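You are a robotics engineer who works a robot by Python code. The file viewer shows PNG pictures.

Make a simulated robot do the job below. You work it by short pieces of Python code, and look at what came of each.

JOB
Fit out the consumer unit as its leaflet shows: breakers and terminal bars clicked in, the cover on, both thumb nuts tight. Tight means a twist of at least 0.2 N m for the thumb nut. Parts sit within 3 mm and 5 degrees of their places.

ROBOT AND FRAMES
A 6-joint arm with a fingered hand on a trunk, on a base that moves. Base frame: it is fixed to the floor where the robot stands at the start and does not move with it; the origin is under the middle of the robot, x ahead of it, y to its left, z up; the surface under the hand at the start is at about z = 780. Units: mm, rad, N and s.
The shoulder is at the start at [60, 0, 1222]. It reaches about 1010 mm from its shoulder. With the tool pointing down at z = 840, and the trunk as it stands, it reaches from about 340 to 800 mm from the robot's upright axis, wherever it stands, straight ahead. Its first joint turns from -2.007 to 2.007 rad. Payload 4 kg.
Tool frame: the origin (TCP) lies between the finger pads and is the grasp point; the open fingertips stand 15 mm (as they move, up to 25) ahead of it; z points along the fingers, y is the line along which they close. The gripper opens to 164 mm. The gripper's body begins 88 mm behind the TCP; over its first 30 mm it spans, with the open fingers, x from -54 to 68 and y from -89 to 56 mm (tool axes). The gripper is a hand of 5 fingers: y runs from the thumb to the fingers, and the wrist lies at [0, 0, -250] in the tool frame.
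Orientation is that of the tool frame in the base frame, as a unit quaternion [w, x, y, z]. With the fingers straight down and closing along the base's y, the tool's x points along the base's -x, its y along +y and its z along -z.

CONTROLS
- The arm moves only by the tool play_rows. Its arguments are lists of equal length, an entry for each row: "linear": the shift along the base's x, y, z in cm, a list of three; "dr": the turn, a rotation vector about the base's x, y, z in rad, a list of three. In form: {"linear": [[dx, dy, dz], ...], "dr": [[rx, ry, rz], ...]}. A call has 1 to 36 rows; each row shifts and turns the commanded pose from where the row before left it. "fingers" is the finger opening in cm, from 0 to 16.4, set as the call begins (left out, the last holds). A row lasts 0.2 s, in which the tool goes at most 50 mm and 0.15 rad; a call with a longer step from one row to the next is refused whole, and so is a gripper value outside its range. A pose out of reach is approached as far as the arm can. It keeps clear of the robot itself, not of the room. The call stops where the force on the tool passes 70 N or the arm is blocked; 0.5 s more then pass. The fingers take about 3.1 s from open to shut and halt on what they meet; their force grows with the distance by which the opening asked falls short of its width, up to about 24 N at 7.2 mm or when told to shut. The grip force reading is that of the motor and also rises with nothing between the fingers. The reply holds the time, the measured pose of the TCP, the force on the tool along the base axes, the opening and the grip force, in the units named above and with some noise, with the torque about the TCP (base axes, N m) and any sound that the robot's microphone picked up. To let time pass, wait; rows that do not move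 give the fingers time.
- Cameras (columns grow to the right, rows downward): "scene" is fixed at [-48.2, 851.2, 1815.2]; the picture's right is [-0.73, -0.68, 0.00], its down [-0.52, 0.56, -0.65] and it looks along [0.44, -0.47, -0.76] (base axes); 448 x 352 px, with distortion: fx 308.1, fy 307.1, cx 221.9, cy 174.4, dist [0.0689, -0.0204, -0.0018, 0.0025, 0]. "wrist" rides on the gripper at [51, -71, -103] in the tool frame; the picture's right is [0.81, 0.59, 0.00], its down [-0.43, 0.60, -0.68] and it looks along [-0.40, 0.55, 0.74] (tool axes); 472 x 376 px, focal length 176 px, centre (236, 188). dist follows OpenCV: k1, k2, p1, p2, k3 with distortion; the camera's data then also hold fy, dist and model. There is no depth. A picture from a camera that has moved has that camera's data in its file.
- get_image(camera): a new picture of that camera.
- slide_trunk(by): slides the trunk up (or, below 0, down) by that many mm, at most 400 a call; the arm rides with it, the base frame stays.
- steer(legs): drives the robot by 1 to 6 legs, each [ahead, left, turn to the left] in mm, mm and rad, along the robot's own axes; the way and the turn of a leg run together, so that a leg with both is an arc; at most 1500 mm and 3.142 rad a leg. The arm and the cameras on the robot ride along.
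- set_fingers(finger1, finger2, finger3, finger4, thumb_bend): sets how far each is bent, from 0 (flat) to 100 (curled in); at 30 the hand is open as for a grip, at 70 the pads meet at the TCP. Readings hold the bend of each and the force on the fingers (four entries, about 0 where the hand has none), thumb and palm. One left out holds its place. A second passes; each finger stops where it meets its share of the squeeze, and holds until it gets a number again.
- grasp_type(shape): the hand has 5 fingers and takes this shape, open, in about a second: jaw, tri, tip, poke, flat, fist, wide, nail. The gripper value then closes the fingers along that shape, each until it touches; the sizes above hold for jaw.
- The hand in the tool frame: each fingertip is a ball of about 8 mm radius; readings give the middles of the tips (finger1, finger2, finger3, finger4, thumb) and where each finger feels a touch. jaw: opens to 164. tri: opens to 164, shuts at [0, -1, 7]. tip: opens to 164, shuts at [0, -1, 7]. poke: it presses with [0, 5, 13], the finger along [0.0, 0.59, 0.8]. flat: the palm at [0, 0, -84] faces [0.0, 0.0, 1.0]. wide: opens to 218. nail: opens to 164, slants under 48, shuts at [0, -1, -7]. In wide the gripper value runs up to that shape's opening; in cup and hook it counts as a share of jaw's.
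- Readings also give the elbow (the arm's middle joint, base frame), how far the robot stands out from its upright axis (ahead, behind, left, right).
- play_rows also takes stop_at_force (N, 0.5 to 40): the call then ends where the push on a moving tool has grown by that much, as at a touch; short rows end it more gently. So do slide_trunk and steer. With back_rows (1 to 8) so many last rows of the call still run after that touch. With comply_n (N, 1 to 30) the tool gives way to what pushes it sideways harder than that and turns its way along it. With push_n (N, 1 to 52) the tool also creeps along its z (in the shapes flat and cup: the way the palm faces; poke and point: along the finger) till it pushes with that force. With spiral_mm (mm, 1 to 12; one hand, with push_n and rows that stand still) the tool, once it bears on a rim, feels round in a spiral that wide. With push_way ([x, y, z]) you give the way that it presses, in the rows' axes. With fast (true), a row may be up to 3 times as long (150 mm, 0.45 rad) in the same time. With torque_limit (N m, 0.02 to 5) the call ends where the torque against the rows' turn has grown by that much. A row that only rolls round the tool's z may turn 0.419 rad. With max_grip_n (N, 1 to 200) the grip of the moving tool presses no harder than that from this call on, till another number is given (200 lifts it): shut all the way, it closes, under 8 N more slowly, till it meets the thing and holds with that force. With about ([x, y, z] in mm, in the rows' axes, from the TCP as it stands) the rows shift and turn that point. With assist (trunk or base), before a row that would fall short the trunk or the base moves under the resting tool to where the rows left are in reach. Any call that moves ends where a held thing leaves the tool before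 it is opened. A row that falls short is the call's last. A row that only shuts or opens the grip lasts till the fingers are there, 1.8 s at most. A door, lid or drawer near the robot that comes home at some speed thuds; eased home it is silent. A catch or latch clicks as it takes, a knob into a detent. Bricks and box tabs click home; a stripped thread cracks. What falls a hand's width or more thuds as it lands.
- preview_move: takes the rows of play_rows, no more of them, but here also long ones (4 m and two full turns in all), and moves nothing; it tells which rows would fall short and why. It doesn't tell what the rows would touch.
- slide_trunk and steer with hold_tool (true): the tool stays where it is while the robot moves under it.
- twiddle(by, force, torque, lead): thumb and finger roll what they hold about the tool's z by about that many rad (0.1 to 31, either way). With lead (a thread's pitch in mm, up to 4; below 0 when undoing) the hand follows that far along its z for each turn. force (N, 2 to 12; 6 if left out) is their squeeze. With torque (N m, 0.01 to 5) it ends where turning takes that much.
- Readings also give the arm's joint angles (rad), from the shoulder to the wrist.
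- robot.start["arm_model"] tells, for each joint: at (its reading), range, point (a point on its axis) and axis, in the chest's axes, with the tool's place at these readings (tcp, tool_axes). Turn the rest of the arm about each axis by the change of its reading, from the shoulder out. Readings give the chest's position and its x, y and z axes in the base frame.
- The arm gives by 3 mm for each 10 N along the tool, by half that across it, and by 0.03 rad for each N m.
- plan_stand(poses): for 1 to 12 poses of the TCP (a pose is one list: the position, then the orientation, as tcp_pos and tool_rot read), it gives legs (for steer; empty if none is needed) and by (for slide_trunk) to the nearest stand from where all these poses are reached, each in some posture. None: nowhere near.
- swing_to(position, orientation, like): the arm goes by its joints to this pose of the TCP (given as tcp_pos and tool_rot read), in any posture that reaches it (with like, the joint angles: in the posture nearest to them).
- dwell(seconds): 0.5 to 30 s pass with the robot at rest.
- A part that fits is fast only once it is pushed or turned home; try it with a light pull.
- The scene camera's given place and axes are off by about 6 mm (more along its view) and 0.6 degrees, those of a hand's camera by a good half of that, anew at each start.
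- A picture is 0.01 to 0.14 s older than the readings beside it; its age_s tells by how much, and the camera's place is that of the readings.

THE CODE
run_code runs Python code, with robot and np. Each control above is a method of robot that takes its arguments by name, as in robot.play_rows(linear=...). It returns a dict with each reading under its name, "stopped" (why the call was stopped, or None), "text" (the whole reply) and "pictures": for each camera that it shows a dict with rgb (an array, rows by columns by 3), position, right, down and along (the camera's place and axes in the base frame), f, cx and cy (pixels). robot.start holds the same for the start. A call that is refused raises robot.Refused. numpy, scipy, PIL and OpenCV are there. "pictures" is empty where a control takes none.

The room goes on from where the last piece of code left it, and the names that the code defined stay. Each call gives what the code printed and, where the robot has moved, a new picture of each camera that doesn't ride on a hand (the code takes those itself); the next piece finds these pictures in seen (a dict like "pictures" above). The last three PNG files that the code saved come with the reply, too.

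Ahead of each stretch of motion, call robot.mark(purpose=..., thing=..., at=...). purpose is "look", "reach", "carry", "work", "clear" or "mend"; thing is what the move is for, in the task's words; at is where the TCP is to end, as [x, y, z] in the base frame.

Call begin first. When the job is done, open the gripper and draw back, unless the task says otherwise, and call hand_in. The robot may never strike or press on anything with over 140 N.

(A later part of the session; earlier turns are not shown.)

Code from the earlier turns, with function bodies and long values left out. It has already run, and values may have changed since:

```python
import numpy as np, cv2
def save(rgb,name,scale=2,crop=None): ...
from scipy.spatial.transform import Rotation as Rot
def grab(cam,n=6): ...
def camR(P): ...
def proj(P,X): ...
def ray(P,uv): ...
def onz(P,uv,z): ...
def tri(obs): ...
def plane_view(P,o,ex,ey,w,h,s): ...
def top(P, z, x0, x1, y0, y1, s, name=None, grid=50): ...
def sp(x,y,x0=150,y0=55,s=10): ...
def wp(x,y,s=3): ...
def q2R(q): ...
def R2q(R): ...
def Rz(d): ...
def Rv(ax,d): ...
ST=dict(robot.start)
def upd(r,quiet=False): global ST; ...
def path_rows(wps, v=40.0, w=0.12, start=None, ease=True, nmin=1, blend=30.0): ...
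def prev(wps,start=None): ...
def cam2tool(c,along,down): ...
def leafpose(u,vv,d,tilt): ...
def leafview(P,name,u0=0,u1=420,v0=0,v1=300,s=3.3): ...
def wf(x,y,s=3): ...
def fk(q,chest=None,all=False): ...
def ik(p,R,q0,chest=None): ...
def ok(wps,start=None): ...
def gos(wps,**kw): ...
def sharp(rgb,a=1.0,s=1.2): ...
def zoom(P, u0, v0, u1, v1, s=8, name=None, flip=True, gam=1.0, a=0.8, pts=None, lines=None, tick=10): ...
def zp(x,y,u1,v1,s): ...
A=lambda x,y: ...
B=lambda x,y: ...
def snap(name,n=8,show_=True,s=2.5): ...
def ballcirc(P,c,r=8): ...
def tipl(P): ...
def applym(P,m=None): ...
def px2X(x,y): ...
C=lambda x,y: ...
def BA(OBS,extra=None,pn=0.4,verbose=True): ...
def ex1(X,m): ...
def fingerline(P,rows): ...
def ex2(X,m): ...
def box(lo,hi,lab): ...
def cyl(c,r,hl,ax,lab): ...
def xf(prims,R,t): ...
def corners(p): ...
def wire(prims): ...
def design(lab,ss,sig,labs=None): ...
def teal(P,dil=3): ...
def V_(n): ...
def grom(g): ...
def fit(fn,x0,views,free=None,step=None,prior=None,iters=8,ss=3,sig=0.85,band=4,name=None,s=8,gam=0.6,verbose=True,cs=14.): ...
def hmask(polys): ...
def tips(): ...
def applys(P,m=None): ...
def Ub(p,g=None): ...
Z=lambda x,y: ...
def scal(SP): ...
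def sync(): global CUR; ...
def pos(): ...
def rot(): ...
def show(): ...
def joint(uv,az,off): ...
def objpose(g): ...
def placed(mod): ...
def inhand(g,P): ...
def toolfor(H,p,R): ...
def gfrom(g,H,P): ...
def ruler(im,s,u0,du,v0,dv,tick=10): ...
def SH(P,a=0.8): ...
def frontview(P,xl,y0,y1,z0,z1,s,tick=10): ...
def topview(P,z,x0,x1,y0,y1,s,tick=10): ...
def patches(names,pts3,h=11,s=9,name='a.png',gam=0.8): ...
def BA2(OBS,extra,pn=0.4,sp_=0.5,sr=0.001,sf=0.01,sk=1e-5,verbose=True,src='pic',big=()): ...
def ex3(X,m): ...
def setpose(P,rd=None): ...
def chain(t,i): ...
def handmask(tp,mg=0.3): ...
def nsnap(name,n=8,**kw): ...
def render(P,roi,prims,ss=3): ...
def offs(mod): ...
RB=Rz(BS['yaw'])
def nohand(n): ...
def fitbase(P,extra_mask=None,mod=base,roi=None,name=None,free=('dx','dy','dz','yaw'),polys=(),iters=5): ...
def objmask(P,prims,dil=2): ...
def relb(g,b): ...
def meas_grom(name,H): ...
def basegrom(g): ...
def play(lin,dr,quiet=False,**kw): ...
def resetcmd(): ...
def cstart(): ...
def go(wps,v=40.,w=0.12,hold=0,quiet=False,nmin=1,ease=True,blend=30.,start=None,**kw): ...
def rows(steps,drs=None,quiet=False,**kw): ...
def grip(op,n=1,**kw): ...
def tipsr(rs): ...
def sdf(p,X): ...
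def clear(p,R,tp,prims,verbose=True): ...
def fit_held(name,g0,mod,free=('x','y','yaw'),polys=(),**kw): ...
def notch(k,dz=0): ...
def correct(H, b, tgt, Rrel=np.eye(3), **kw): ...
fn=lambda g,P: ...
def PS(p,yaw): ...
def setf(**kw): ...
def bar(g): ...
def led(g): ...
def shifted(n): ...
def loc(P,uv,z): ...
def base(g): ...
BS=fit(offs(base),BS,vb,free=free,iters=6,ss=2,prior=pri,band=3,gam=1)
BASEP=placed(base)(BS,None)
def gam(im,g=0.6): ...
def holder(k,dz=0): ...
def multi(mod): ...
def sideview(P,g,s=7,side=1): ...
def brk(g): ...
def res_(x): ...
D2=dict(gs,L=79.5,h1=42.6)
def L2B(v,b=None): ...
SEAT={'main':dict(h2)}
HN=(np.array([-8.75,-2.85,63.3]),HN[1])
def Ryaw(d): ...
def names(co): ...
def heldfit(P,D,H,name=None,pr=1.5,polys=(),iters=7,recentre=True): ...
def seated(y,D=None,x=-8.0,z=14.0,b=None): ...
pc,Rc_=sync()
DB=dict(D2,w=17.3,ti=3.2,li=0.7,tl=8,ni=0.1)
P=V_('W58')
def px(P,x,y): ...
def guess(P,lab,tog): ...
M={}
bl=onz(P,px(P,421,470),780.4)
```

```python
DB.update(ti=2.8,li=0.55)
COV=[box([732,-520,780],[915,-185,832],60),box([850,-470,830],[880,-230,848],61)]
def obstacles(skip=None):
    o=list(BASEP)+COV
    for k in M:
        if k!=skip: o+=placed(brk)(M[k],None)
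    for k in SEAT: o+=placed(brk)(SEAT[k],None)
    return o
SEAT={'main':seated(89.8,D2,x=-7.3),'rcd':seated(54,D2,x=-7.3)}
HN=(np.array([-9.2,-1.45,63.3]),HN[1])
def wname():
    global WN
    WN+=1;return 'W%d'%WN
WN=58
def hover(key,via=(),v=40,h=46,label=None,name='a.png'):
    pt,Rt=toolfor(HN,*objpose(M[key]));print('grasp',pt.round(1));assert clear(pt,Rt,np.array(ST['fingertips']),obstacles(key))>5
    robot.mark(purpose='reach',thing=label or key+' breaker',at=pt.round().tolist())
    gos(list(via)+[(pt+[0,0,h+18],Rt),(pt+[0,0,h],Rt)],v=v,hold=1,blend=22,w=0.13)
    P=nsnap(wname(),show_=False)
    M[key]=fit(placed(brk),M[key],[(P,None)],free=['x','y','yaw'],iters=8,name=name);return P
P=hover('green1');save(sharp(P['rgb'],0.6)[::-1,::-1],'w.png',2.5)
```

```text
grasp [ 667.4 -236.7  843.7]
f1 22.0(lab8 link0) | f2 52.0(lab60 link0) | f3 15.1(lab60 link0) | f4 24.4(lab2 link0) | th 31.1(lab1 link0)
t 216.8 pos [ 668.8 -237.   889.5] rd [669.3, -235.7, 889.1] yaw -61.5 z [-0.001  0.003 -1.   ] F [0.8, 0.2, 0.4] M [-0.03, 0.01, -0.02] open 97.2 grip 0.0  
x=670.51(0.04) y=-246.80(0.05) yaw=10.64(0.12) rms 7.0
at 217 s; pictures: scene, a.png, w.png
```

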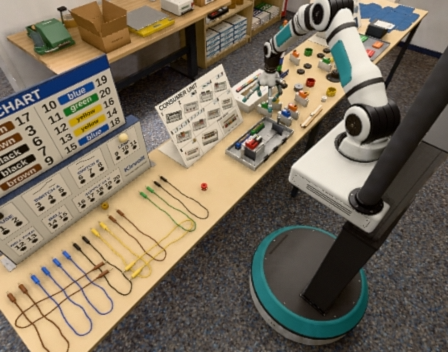

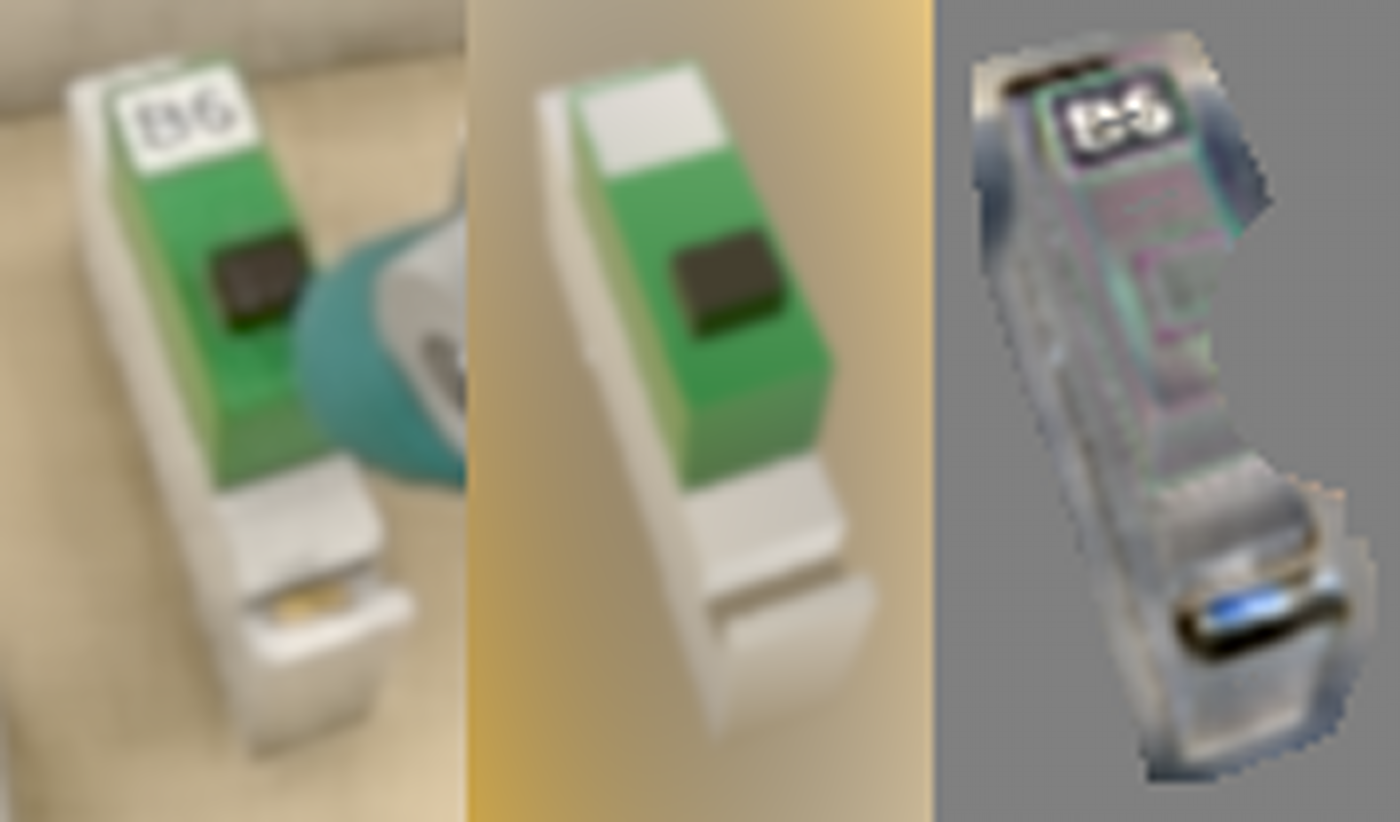

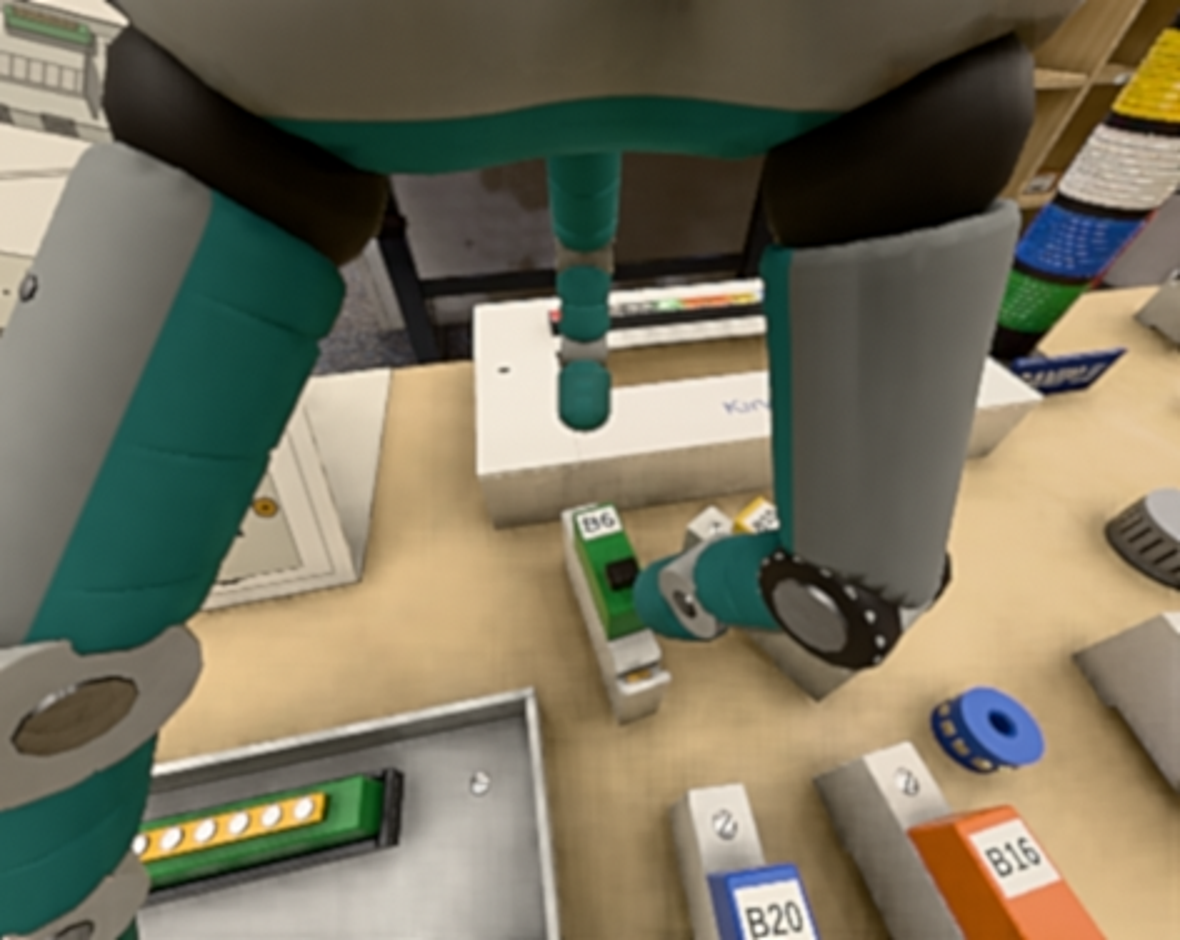

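```python
def lower(key,name='a.png'):
    pt,Rt=toolfor(HN,*objpose(M[key]))
    go([(pt+[0,0,25],Rt),(pt,Rt)],v=14,hold=1)
    P=nsnap(wname(),show_=False)
    M[key]=fit(placed(brk),M[key],[(P,None)],free=['x','y','yaw'],iters=7,name=name)
    Hn=inhand(M[key],P);e=-Hn[1].T@Hn[0]+HN[1].T@HN[0];print('tool error in breaker frame',e.round(2),'yaw err',np.degrees(Rot.from_matrix(HN[1].T@Hn[1]).as_rotvec()).round(1))
    return Hn,e
Hn,e=lower('green1')
```

```text
t 218.5 pos [ 667.2 -237.8  843.6] rd [667.3, -237.8, 843.1] yaw -61.6 z [-0.001  0.001 -1.   ] F [0.1, 0.4, 0.3] M [0.0, 0.02, 0.02] open 97.2 grip 0.1  
x=671.16(0.05) y=-246.12(0.03) yaw=10.72(0.09) rms 6.2
tool error in breaker frame [-0.84 -0.26 -0.14] yaw err [-0.1 -0.   0.3]
at 219 s; pictures: scene, a.png
```

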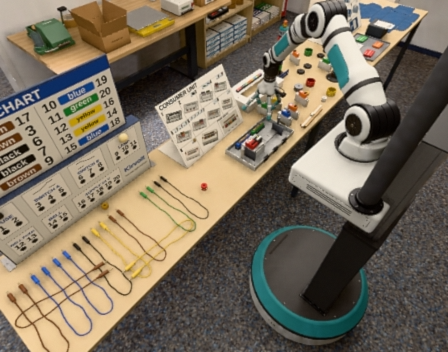

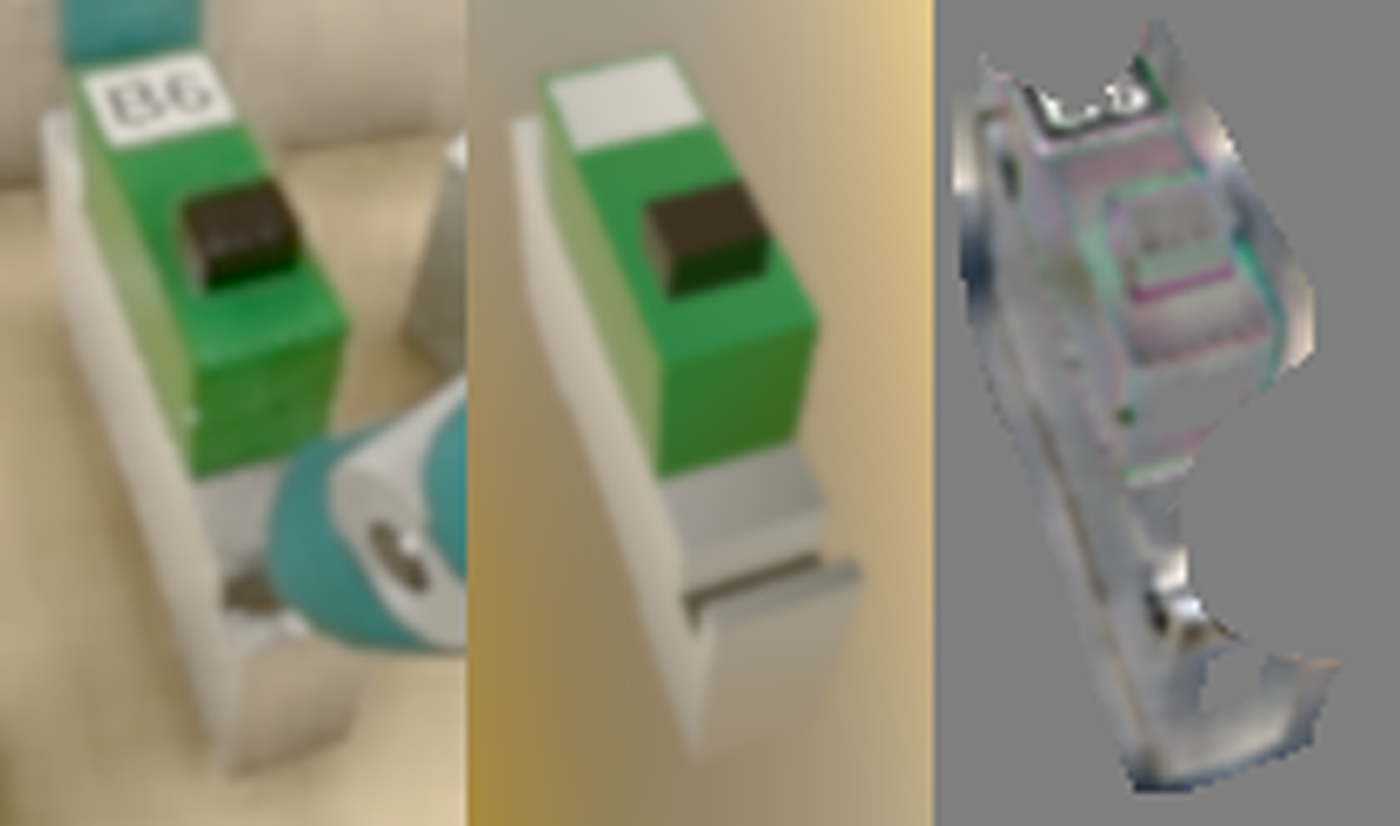

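```python
def pick(key,Hn):
    setf(finger3=85,thumb_bend=85)
    P=nsnap(wname(),show_=False)
    assert min(ST['finger forces'][2],ST['finger forces'][4])>4
    h,H=heldfit(P,DB,Hn,None,pr=0.5);M.pop(key);return H
def carry(H,ys,label,via=(),zc=935,v=36,off=-2.0):
    pt,Rt=toolfor(H,Ub([-7.4,ys+off,14]),RB);print('place',pt.round(1))
    clear(pt,Rt,np.array(ST['fingertips']),obstacles())
    robot.mark(purpose='carry',thing=label,at=pt.round().tolist())
    pc,Rc_=sync()
    wps=[(np.array([pc[0],pc[1],zc]),Rc_)]+list(via)+[(np.array([pt[0],pt[1]-3,max(zc,945)]),Rt),(pt+[0,0,71],Rt)]
    gos(wps,v=v,w=0.13,hold=1,blend=25);tips()
    return measure(H)
def measure(H,name='a.png',roi=(15,0,400,260)):
    P=nsnap(wname())
    h,Hn=heldfit(P,DB,H,name,pr=1.5)
    mk=objmask(P,placed(brk)(h,P),2);mk2=mk.copy()
    for k in SEAT: mk2|=objmask(P,placed(brk)(SEAT[k],P),2)
    b=fitbase(P,mk2,roi=roi,polys=[[(0,140),(115,140),(115,260),(0,260)]])
    k=list(SEAT)[-1]
    nb=fit(placed(brk),SEAT[k],[(dict(P,hand=P['hand']|mk|objmask(P,placed(brk)(SEAT[list(SEAT)[-2]],P),0)),None)],free=['x','y'],iters=6,verbose=False)
    print('neighbour',k,end=' ');relb(nb,b);r,e=relb(h,b)
    return P,h,Hn,b,r,e
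H=pick('green1',Hn)
P,h,Hn,b,rr,ee=carry(H,27,'green breaker')
```

```text
t 220.0 pos [ 666.  -238.3  844.9] rd [665.7, -238.8, 845.1] yaw -61.5 z [-0.004 -0.005 -1.   ] F [-0.8, 0.0, 2.6] M [-0.05, 0.12, 0.01] open 98.4 grip 6.8  
   > mean force: [-0.33, -0.2, 1.02]
   > touch: [-, -, [-16.4, 22.8, 6.4], -, [-2.6, -19.9, 10.1]]
tips [[111.2, -35.8, -9.8], [69.3, 95.7, -11.9], [-18.7, 29.4, 5.6], [-110.8, -36.2, -9.7], [-0.6, -25.2, 9.1]] bend [6.0, 0.0, 58.0, 9.0, 65.0] ff [0.0, 0.0, 6.5, 0.0, 7.5, 0.0]
x=673.76(0.14) y=-244.53(0.08) z=781.20(0.11) yaw=10.25(0.09) rx=-0.26(0.10) ry=-0.89(0.13) rms 5.9
inhand [-9.07  4.27 63.74] tips in brk [array([28.1, -1.3, 57.6]), array([-29.5,  -1.2,  55.3])]
place [530.  -26.1 858.1]
f1 41.6(lab7 link0) | f2 34.4(lab2 link0) | f3 6.3(lab2 link0) | f4 32.8(lab8 link0) | th 7.0(lab2 link0)
t 223.4 pos [529.5 -26.6 929.3] rd [530.2, -26.4, 928.8] yaw -68.3 z [-0.021 -0.003 -1.   ] F [0.4, 0.5, -1.2] M [-0.01, 0.01, 0.03] open 98.4 grip 5.8  
   > touch: [-, -, [-16.8, 23.4, 6.6], -, [-2.9, -19.2, 10.1]]
tips [[111.2, -35.8, -9.8], [69.3, 95.7, -11.9], [-18.7, 29.4, 5.6], [-110.8, -36.2, -9.7], [-0.6, -25.2, 9.1]] bend [6.0, 0.0, 58.0, 9.0, 65.0] ff [0.0, 0.0, 5.9, 0.0, 6.0, 0.1]
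x=533.70(0.11) y=-34.74(0.11) z=865.44(0.11) yaw=2.59(0.14) rx=-1.61(0.12) ry=0.42(0.14) rms 8.5
inhand [-9.41  2.19 63.79] tips in brk [array([29.6, -1.4, 57.8]), array([-28.,  -2.,  55.])]
dx=0.06(0.02) dy=-0.16(0.02) dz=0.42(0.03) yaw=3.47(0.01) rms 9.0
neighbour rcd in base frame [-6.32 53.48 13.58] rx ry yaw [0.   0.   0.01]
in base frame [-9.82 23.54 84.8 ] rx ry yaw [-1.61  0.42 -0.87]
at 223 s; pictures: scene, w.png, a.png
```

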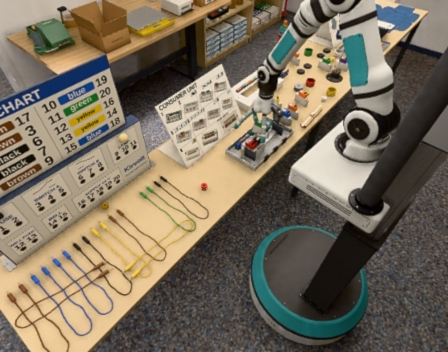

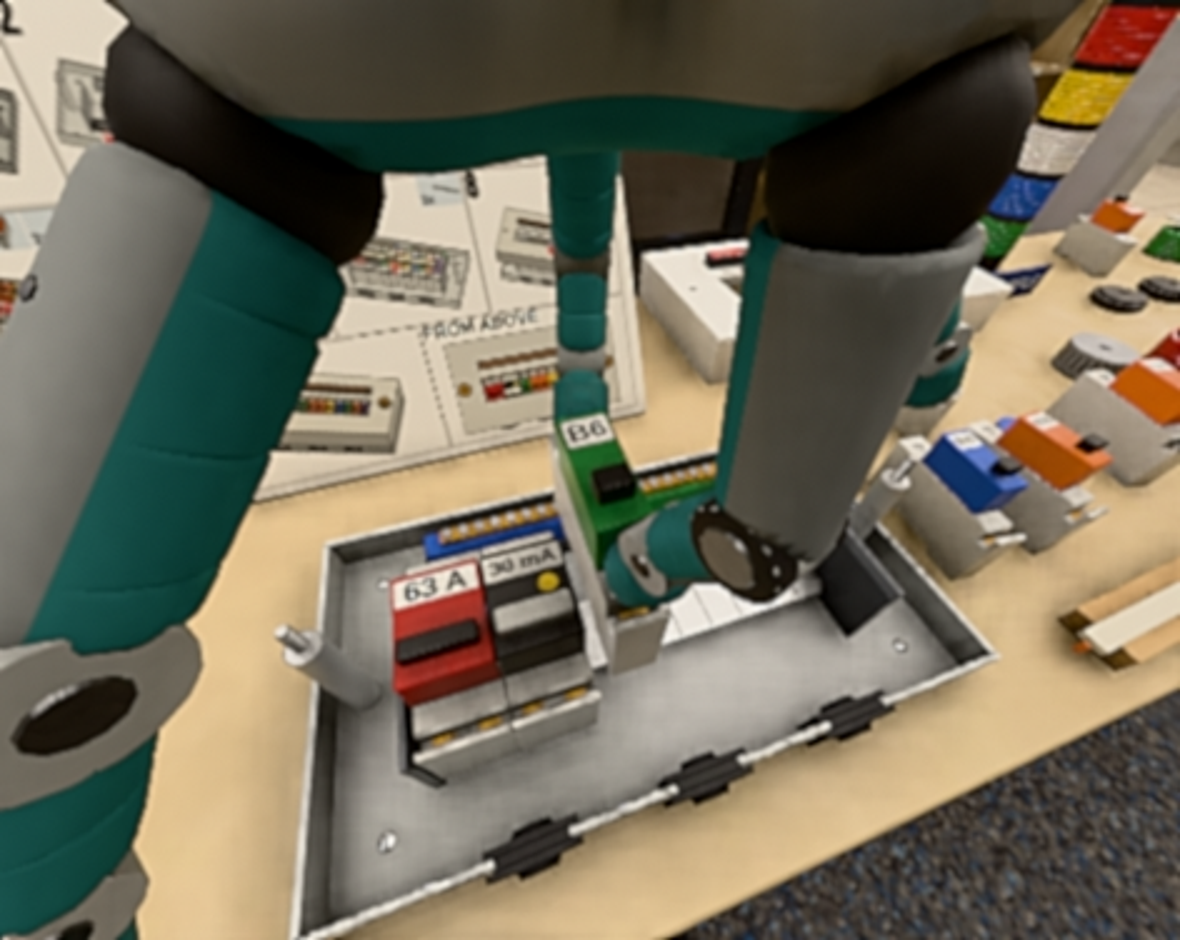

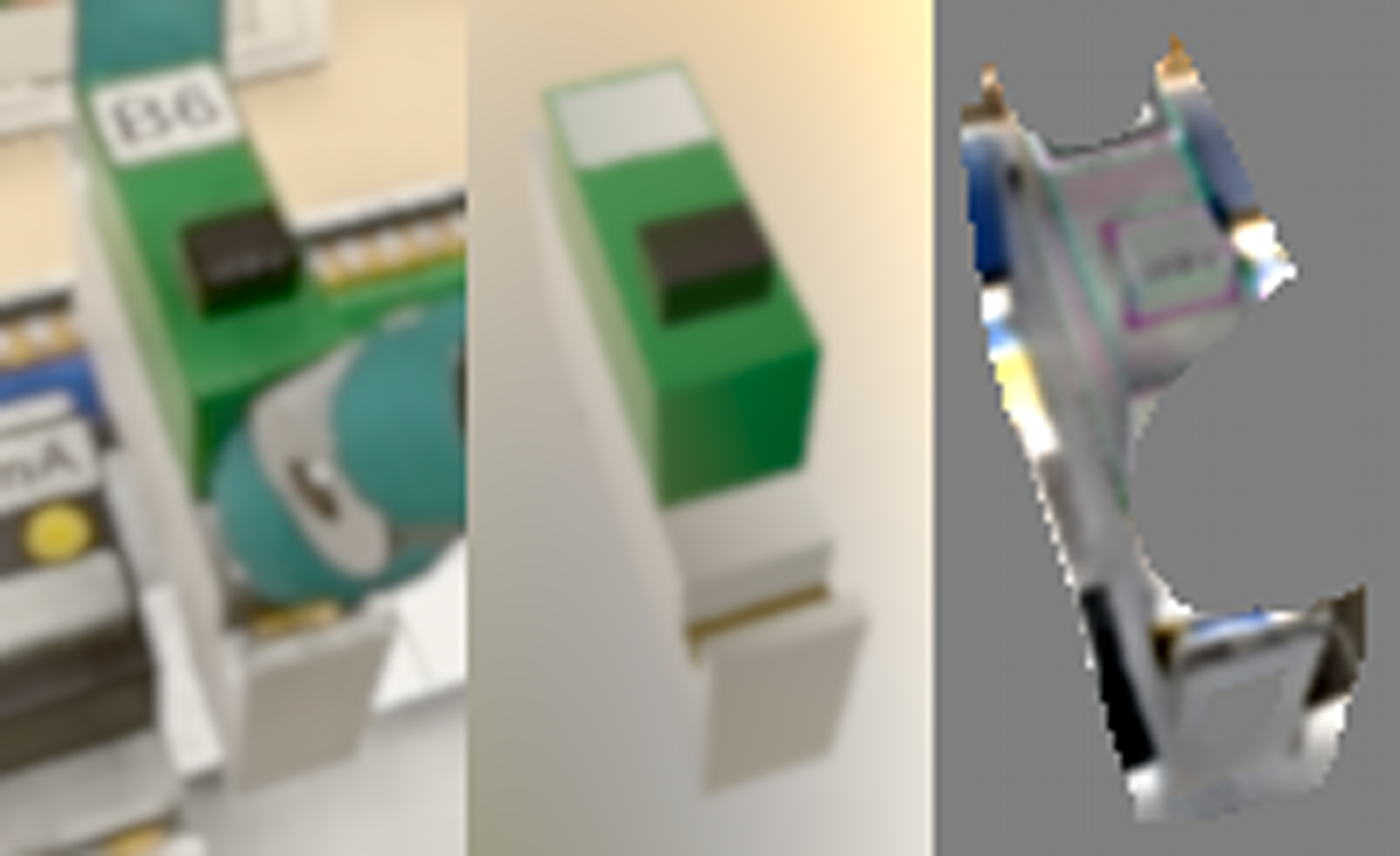

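```python
def descend(rr,ee,ys,xs=-7.3,entry=-1.8,zs=21.5):
    yp=rr[1]-45*np.radians(ee[0]);xp=rr[0]+20*np.radians(ee[1]);ymax=max(rr[1],yp)
    d0=np.array([xs-xp,ys+entry-ymax,0]);dz=zs-rr[2];d1=ys-(yp+d0[1])
    steps=[L2B(d0/2+[0,0,-1.5]),L2B(d0/2+[0,0,-3.5])];rest=dz+5+13.5;n=int(np.ceil(-rest/5));steps+=[L2B([0,0,rest/n])]*n+[L2B([0,d1/3,-4.5])]*3
    yw=-np.radians(ee[2])*0.7 if abs(ee[2])>0.6 else 0
    return rows(steps,[[0,0,yw/2]]*2+[[0,0,0]]*(len(steps)-2),stop_at_force=4)
r=descend(rr,ee,27)
P,h,Hn,b,rr,ee=measure(Hn,roi=(15,20,440,260))
```

```text
t 226.6 pos [531.9 -24.9 866. ] rd [531.9, -23.9, 865.7] yaw -67.8 z [-0.021 -0.003 -1.   ] F [0.3, -1.7, -1.1] M [-0.01, 0.02, -0.01] open 98.4 grip 6.4  
   > touch: [-, -, [-17.2, 22.4, 5.7], -, [-1.6, -18.3, 9.6]]
x=538.10(0.17) y=-36.75(0.14) z=802.09(0.12) yaw=-2.16(0.14) rx=-5.22(0.15) ry=-1.12(0.20) rms 8.9
inhand [-13.61   2.64  63.8 ] tips in brk [array([28.1,  0.6, 57.4]), array([-28.5,  -4.5,  55.7])]
dx=-0.29(0.02) dy=-0.55(0.02) dz=0.57(0.03) yaw=3.44(0.01) rms 8.5
neighbour rcd in base frame [-6.76 53.68 13.43] rx ry yaw [0.   0.   0.04]
in base frame [-5.19 21.63 21.3 ] rx ry yaw [-5.22 -1.12 -5.6 ]
at 227 s; pictures: scene, w.png, a.png
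```

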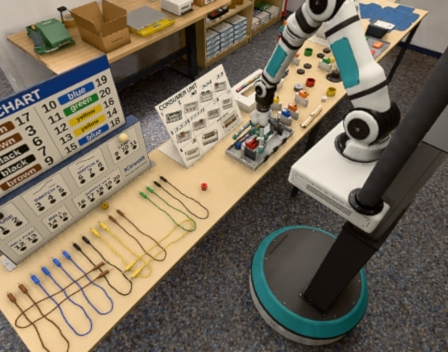

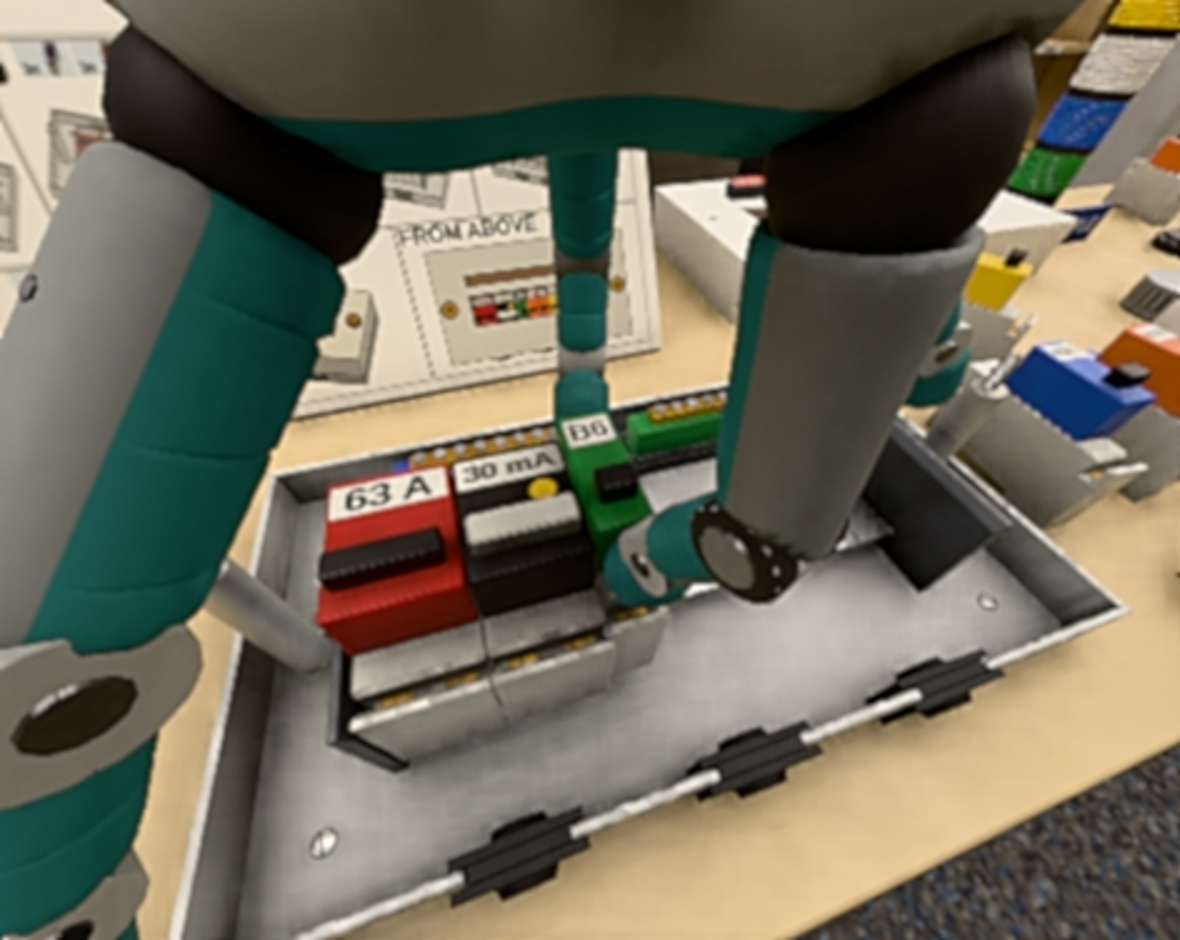

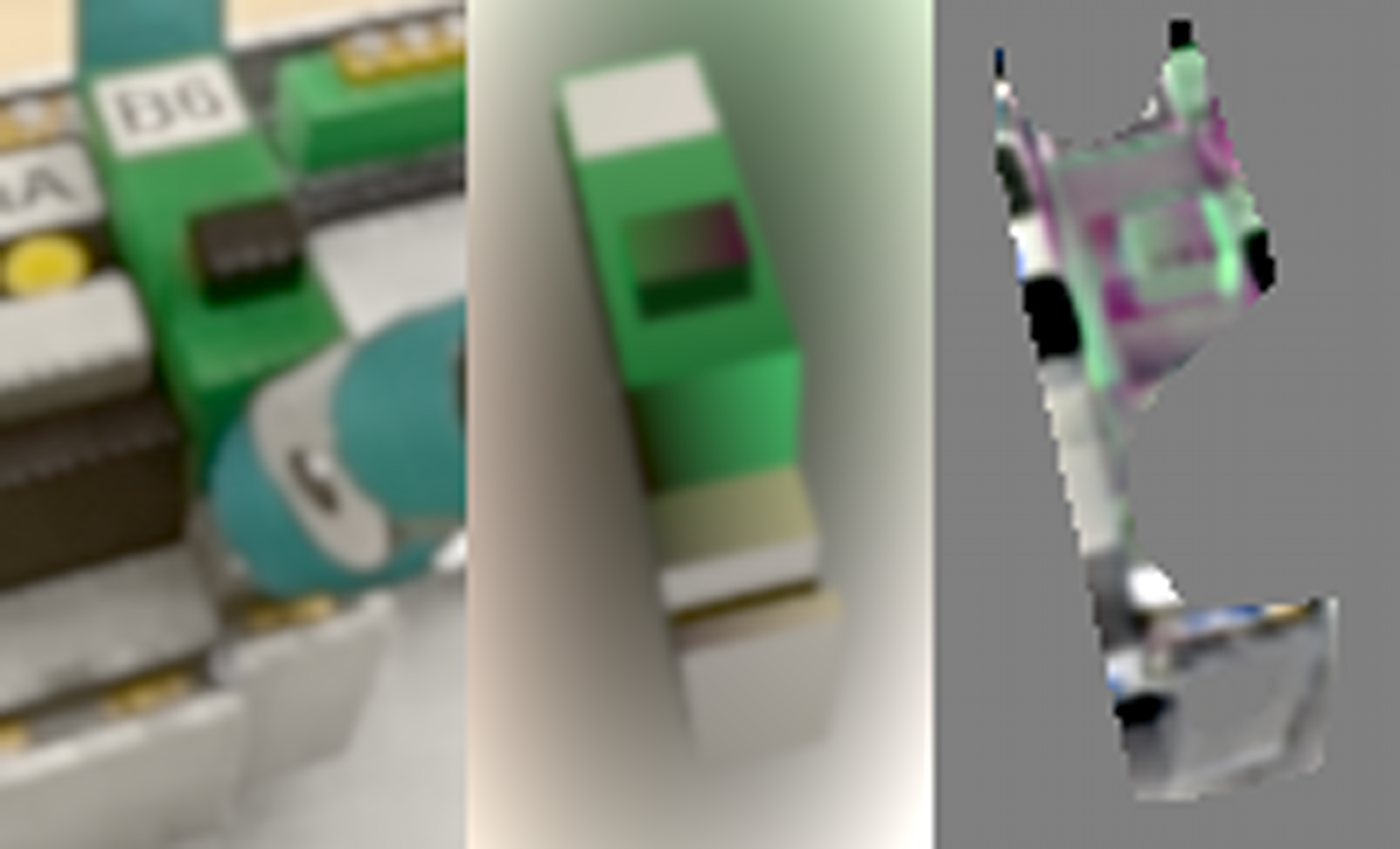

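```python
def relab(prims,k): return [dict(q,lab=q['lab']+k) for q in prims]
def heldfit2(P,D,H,b,name=None,pr=1.0,iters=5):
    m_=H[1].T@((P['tips'][2]+P['tips'][4])/2-H[0]);H=(H[0]+H[1]@np.array([np.clip(m_[0]-0.6,-3,3),0,0]),H[1])
    h=gfrom(D,H,P);k=list(SEAT)[-1];off=objpose(b)[0]-objpose(BS)[0]
    nb=dict(SEAT[k]);nb.update(x=nb['x']+off[0],y=nb['y']+off[1],z=nb['z']+off[2]);N=relab(placed(brk)(nb,P),10)
    q=proj(P,np.vstack([corners(p) for p in placed(brk)(h,P)]));roi=(q[:,0].min()-6,q[:,1].min()-6,q[:,0].max()+14,q[:,1].max()+7)
    f=lambda g,P: placed(brk)(g,P)+xf(N,np.eye(3),np.array([g['nx'],g['ny'],0]))
    P=dict(P,hand=(handmask([np.array(t) for t in P['tips']])&(np.arange(376)[:,None]<190)))
    h=fit(f,dict(h,nx=0,ny=0),[(P,roi)],free=['x','y','z','yaw','rx','ry','nx','ny'],prior={'rx':pr,'ry':0.3,'z':0.15,'yaw':0.4,'nx':0.3,'ny':0.3},iters=iters,name=name)
    return h,inhand(h,P)
Hprev=(np.array([-9.41,2.19,63.79]),V_('W62')['Rt'].T@objpose(dict(x=0,y=0,z=0,yaw=2.59,rx=-1.61,ry=0.42))[1]);print(WN)
relb(gfrom(DB,Hprev,P),b)
h,Hn=heldfit2(P,DB,Hprev,b,'a.png');rr,ee=relb(h,b)
zoom(P,190,90,280,220,s=8,name='b.png',gam=0.8,lines=wire(placed(brk)(h,P)))
```

```text
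63
in base frame [-6.97 25.47 21.33] rx ry yaw [-1.6   0.43 -0.37]
x=537.18(0.15) y=-33.65(0.13) z=801.83(0.12) yaw=2.23(0.17) rx=-1.60(0.15) ry=0.09(0.16) nx=0.17(0.03) ny=-1.19(0.04) rms 7.9
in base frame [-5.92 24.79 21.04] rx ry yaw [-1.6   0.09 -1.21]
at 227 s; pictures: a.png, b.png
```

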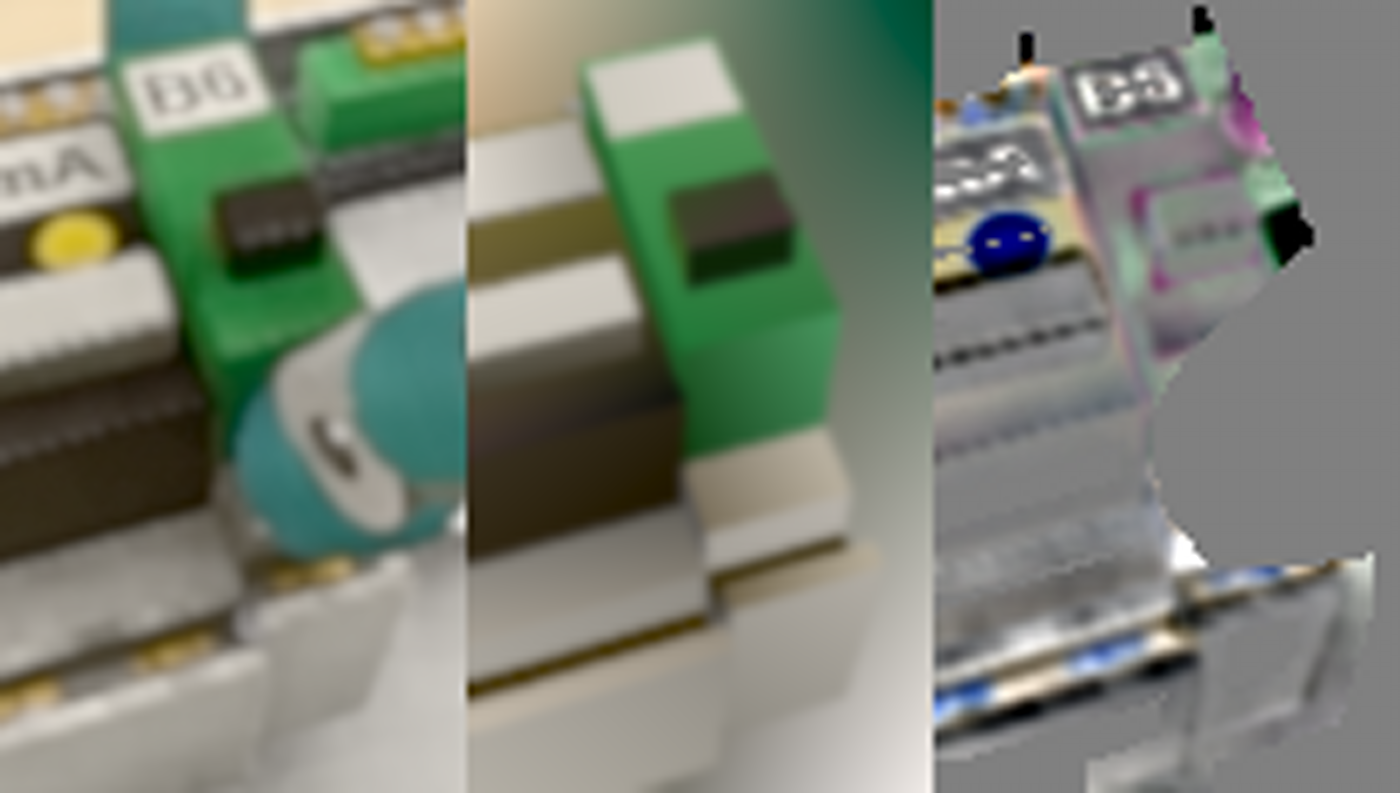

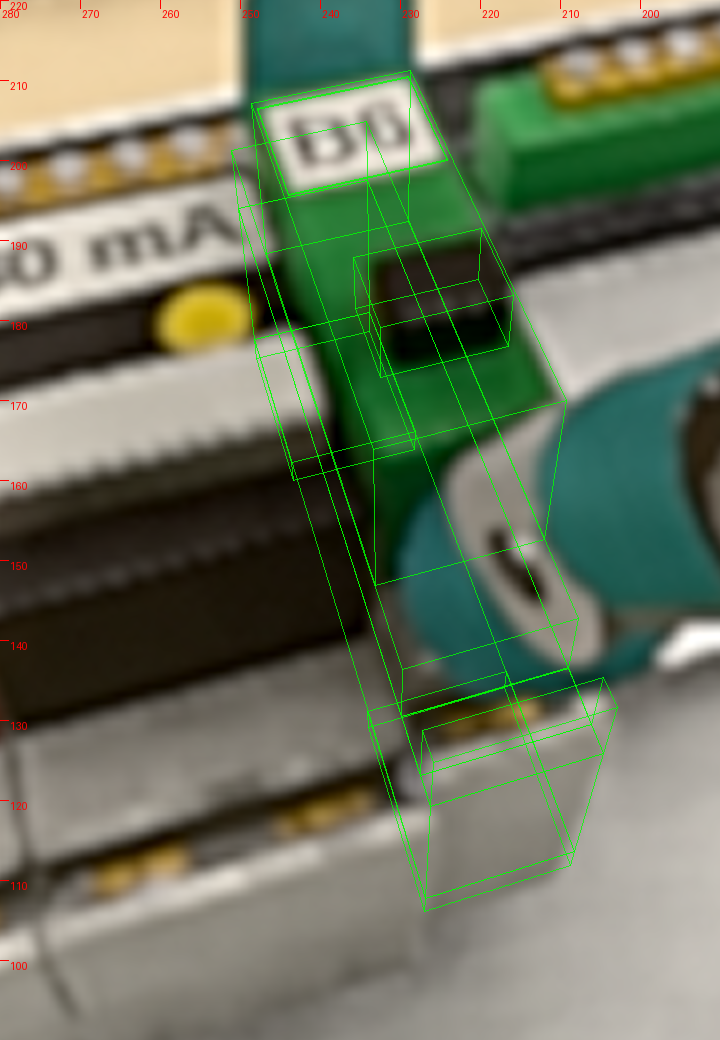

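```python
def seat(dx,dy,label,z0=21.5):
    pc,_=sync();robot.mark(purpose='work',thing=label,at=(pc+[0,0,14-z0]).round().tolist())
    n=int(np.ceil((z0-11.5-2)/2.5))
    r=rows([L2B([dx,dy,-2])]+[[0,0,-2.5]]*n,stop_at_force=5)
    return 'snap' in r['text']
sn=seat(-1.0,0.2,'green breaker');print(sn)
P=nsnap(wname(),show_=False);h,Hn=heldfit2(P,DB,Hn,b,'a.png');rr,ee=relb(h,b)
```

```text
t 228.2 pos [530.8 -25.2 859.3] rd [530.4, -25.8, 858.9] yaw -67.9 z [-0.025 -0.004 -1.   ] F [-1.0, -0.9, 0.5] M [-0.03, 0.07, 0.01] open 98.4 grip 6.0 STOP stopped in row 5: the force on the tool changed by as much as was asked; the commanded pose now lies on the row's line, as far along as the tool got
   > touch: [-, -, [-17.1, 22.9, 6.3], -, [-2.2, -19.4, 10.0]]
   > heard: snap
   > stopped in row 5: the force on the tool changed by as much as was asked; the commanded pose now lies on the row's line, as far along as the tool got
True
x=535.88(0.14) y=-33.79(0.13) z=795.04(0.11) yaw=2.19(0.13) rx=-1.23(0.14) ry=0.51(0.13) nx=0.40(0.03) ny=-0.81(0.05) rms 7.7
in base frame [-7.23 24.73 14.25] rx ry yaw [-1.23  0.51 -1.25]
at 228 s; pictures: scene, a.png
```

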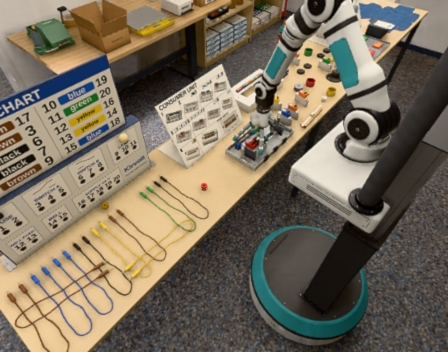

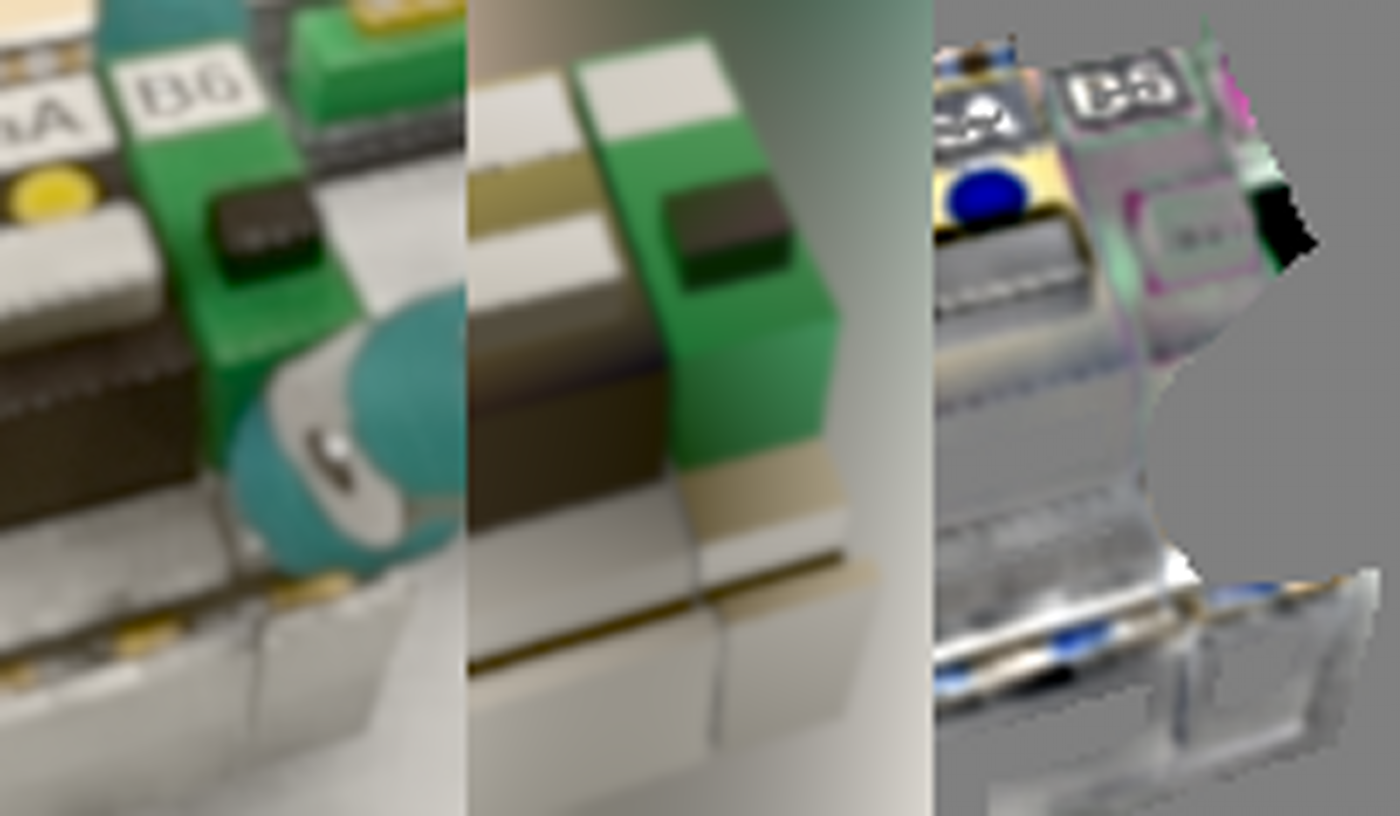

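```python
def pull():
    r=rows([[0,0,1.4]]*4+[[0,0,0]]*3);f=ST['mean force'][2];print('pull',f);return f<-3.5
def release(label):
    pc,Rc_=sync();robot.mark(purpose='clear',thing=label,at=(pc+[0,0,50]).round().tolist())
    setf(finger3=54,thumb_bend=56);pc,Rc_=sync();return pc,Rc_
assert pull()
pc,Rc_=release('green breaker');SEAT['green1']=seated(26.6,DB,x=-7.2)
P=nsnap(wname(),show_=False);Pa=P
zoom(P,190,90,330,220,s=8,name='b.png',gam=0.8)
HN=(np.array([-9.95,-1.7,63.3]),HN[1])
P=hover('orange1',via=[(pc+[0,0,55],Rc_)],label='orange breaker');save(sharp(P['rgb'],0.6)[::-1,::-1],'w.png',2.5)
```

```text
t 229.6 pos [530.3 -24.7 862.7] rd [530.3, -24.4, 862.8] yaw -67.8 z [-0.023 -0.002 -1.   ] F [-0.1, -0.6, -5.2] M [0.06, 0.07, 0.0] open 98.4 grip 5.0  
   > mean force: [-0.48, 0.02, -6.46]
   > touch: [-, -, [-17.1, 22.9, 6.2], -, [-2.1, -19.7, 9.2]]
pull -6.46
t 230.7 pos [531.7 -23.9 864. ] rd [531.7, -24.0, 863.6] yaw -67.9 z [-0.021 -0.003 -1.   ] F [-0.3, 0.2, 0.5] M [-0.02, 0.02, -0.03] open 97.1 grip 0.1  
   > mean force: [-0.17, 0.06, -1.5]
tips [[111.2, -35.8, -9.8], [69.3, 95.7, -11.9], [-23.8, 32.9, 5.7], [-110.8, -36.2, -9.7], [0.1, -37.1, 6.7]] bend [6.0, 0.0, 54.0, 9.0, 56.0] ff [0.0, 0.0, 0.1, 0.1, 0.0, 0.0]
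grasp [ 556.7 -318.3  843.7]
f1 39.0(lab4 link0) | f2 39.1(lab2 link1) | f3 25.6(lab1 link0) | f4 104.0(lab1 link1) | th 52.8(lab2 link0)
t 234.2 pos [ 555.8 -317.2  888.3] rd [554.9, -316.6, 888.1] yaw -65.6 z [ 0.004 -0.003 -1.   ] F [-0.4, 0.5, 0.5] M [-0.01, -0.02, 0.0] open 97.1 grip 0.1  
x=560.80(0.05) y=-328.56(0.06) yaw=5.51(0.15) rms 7.7
at 234 s; pictures: scene, b.png, a.png, w.png
```

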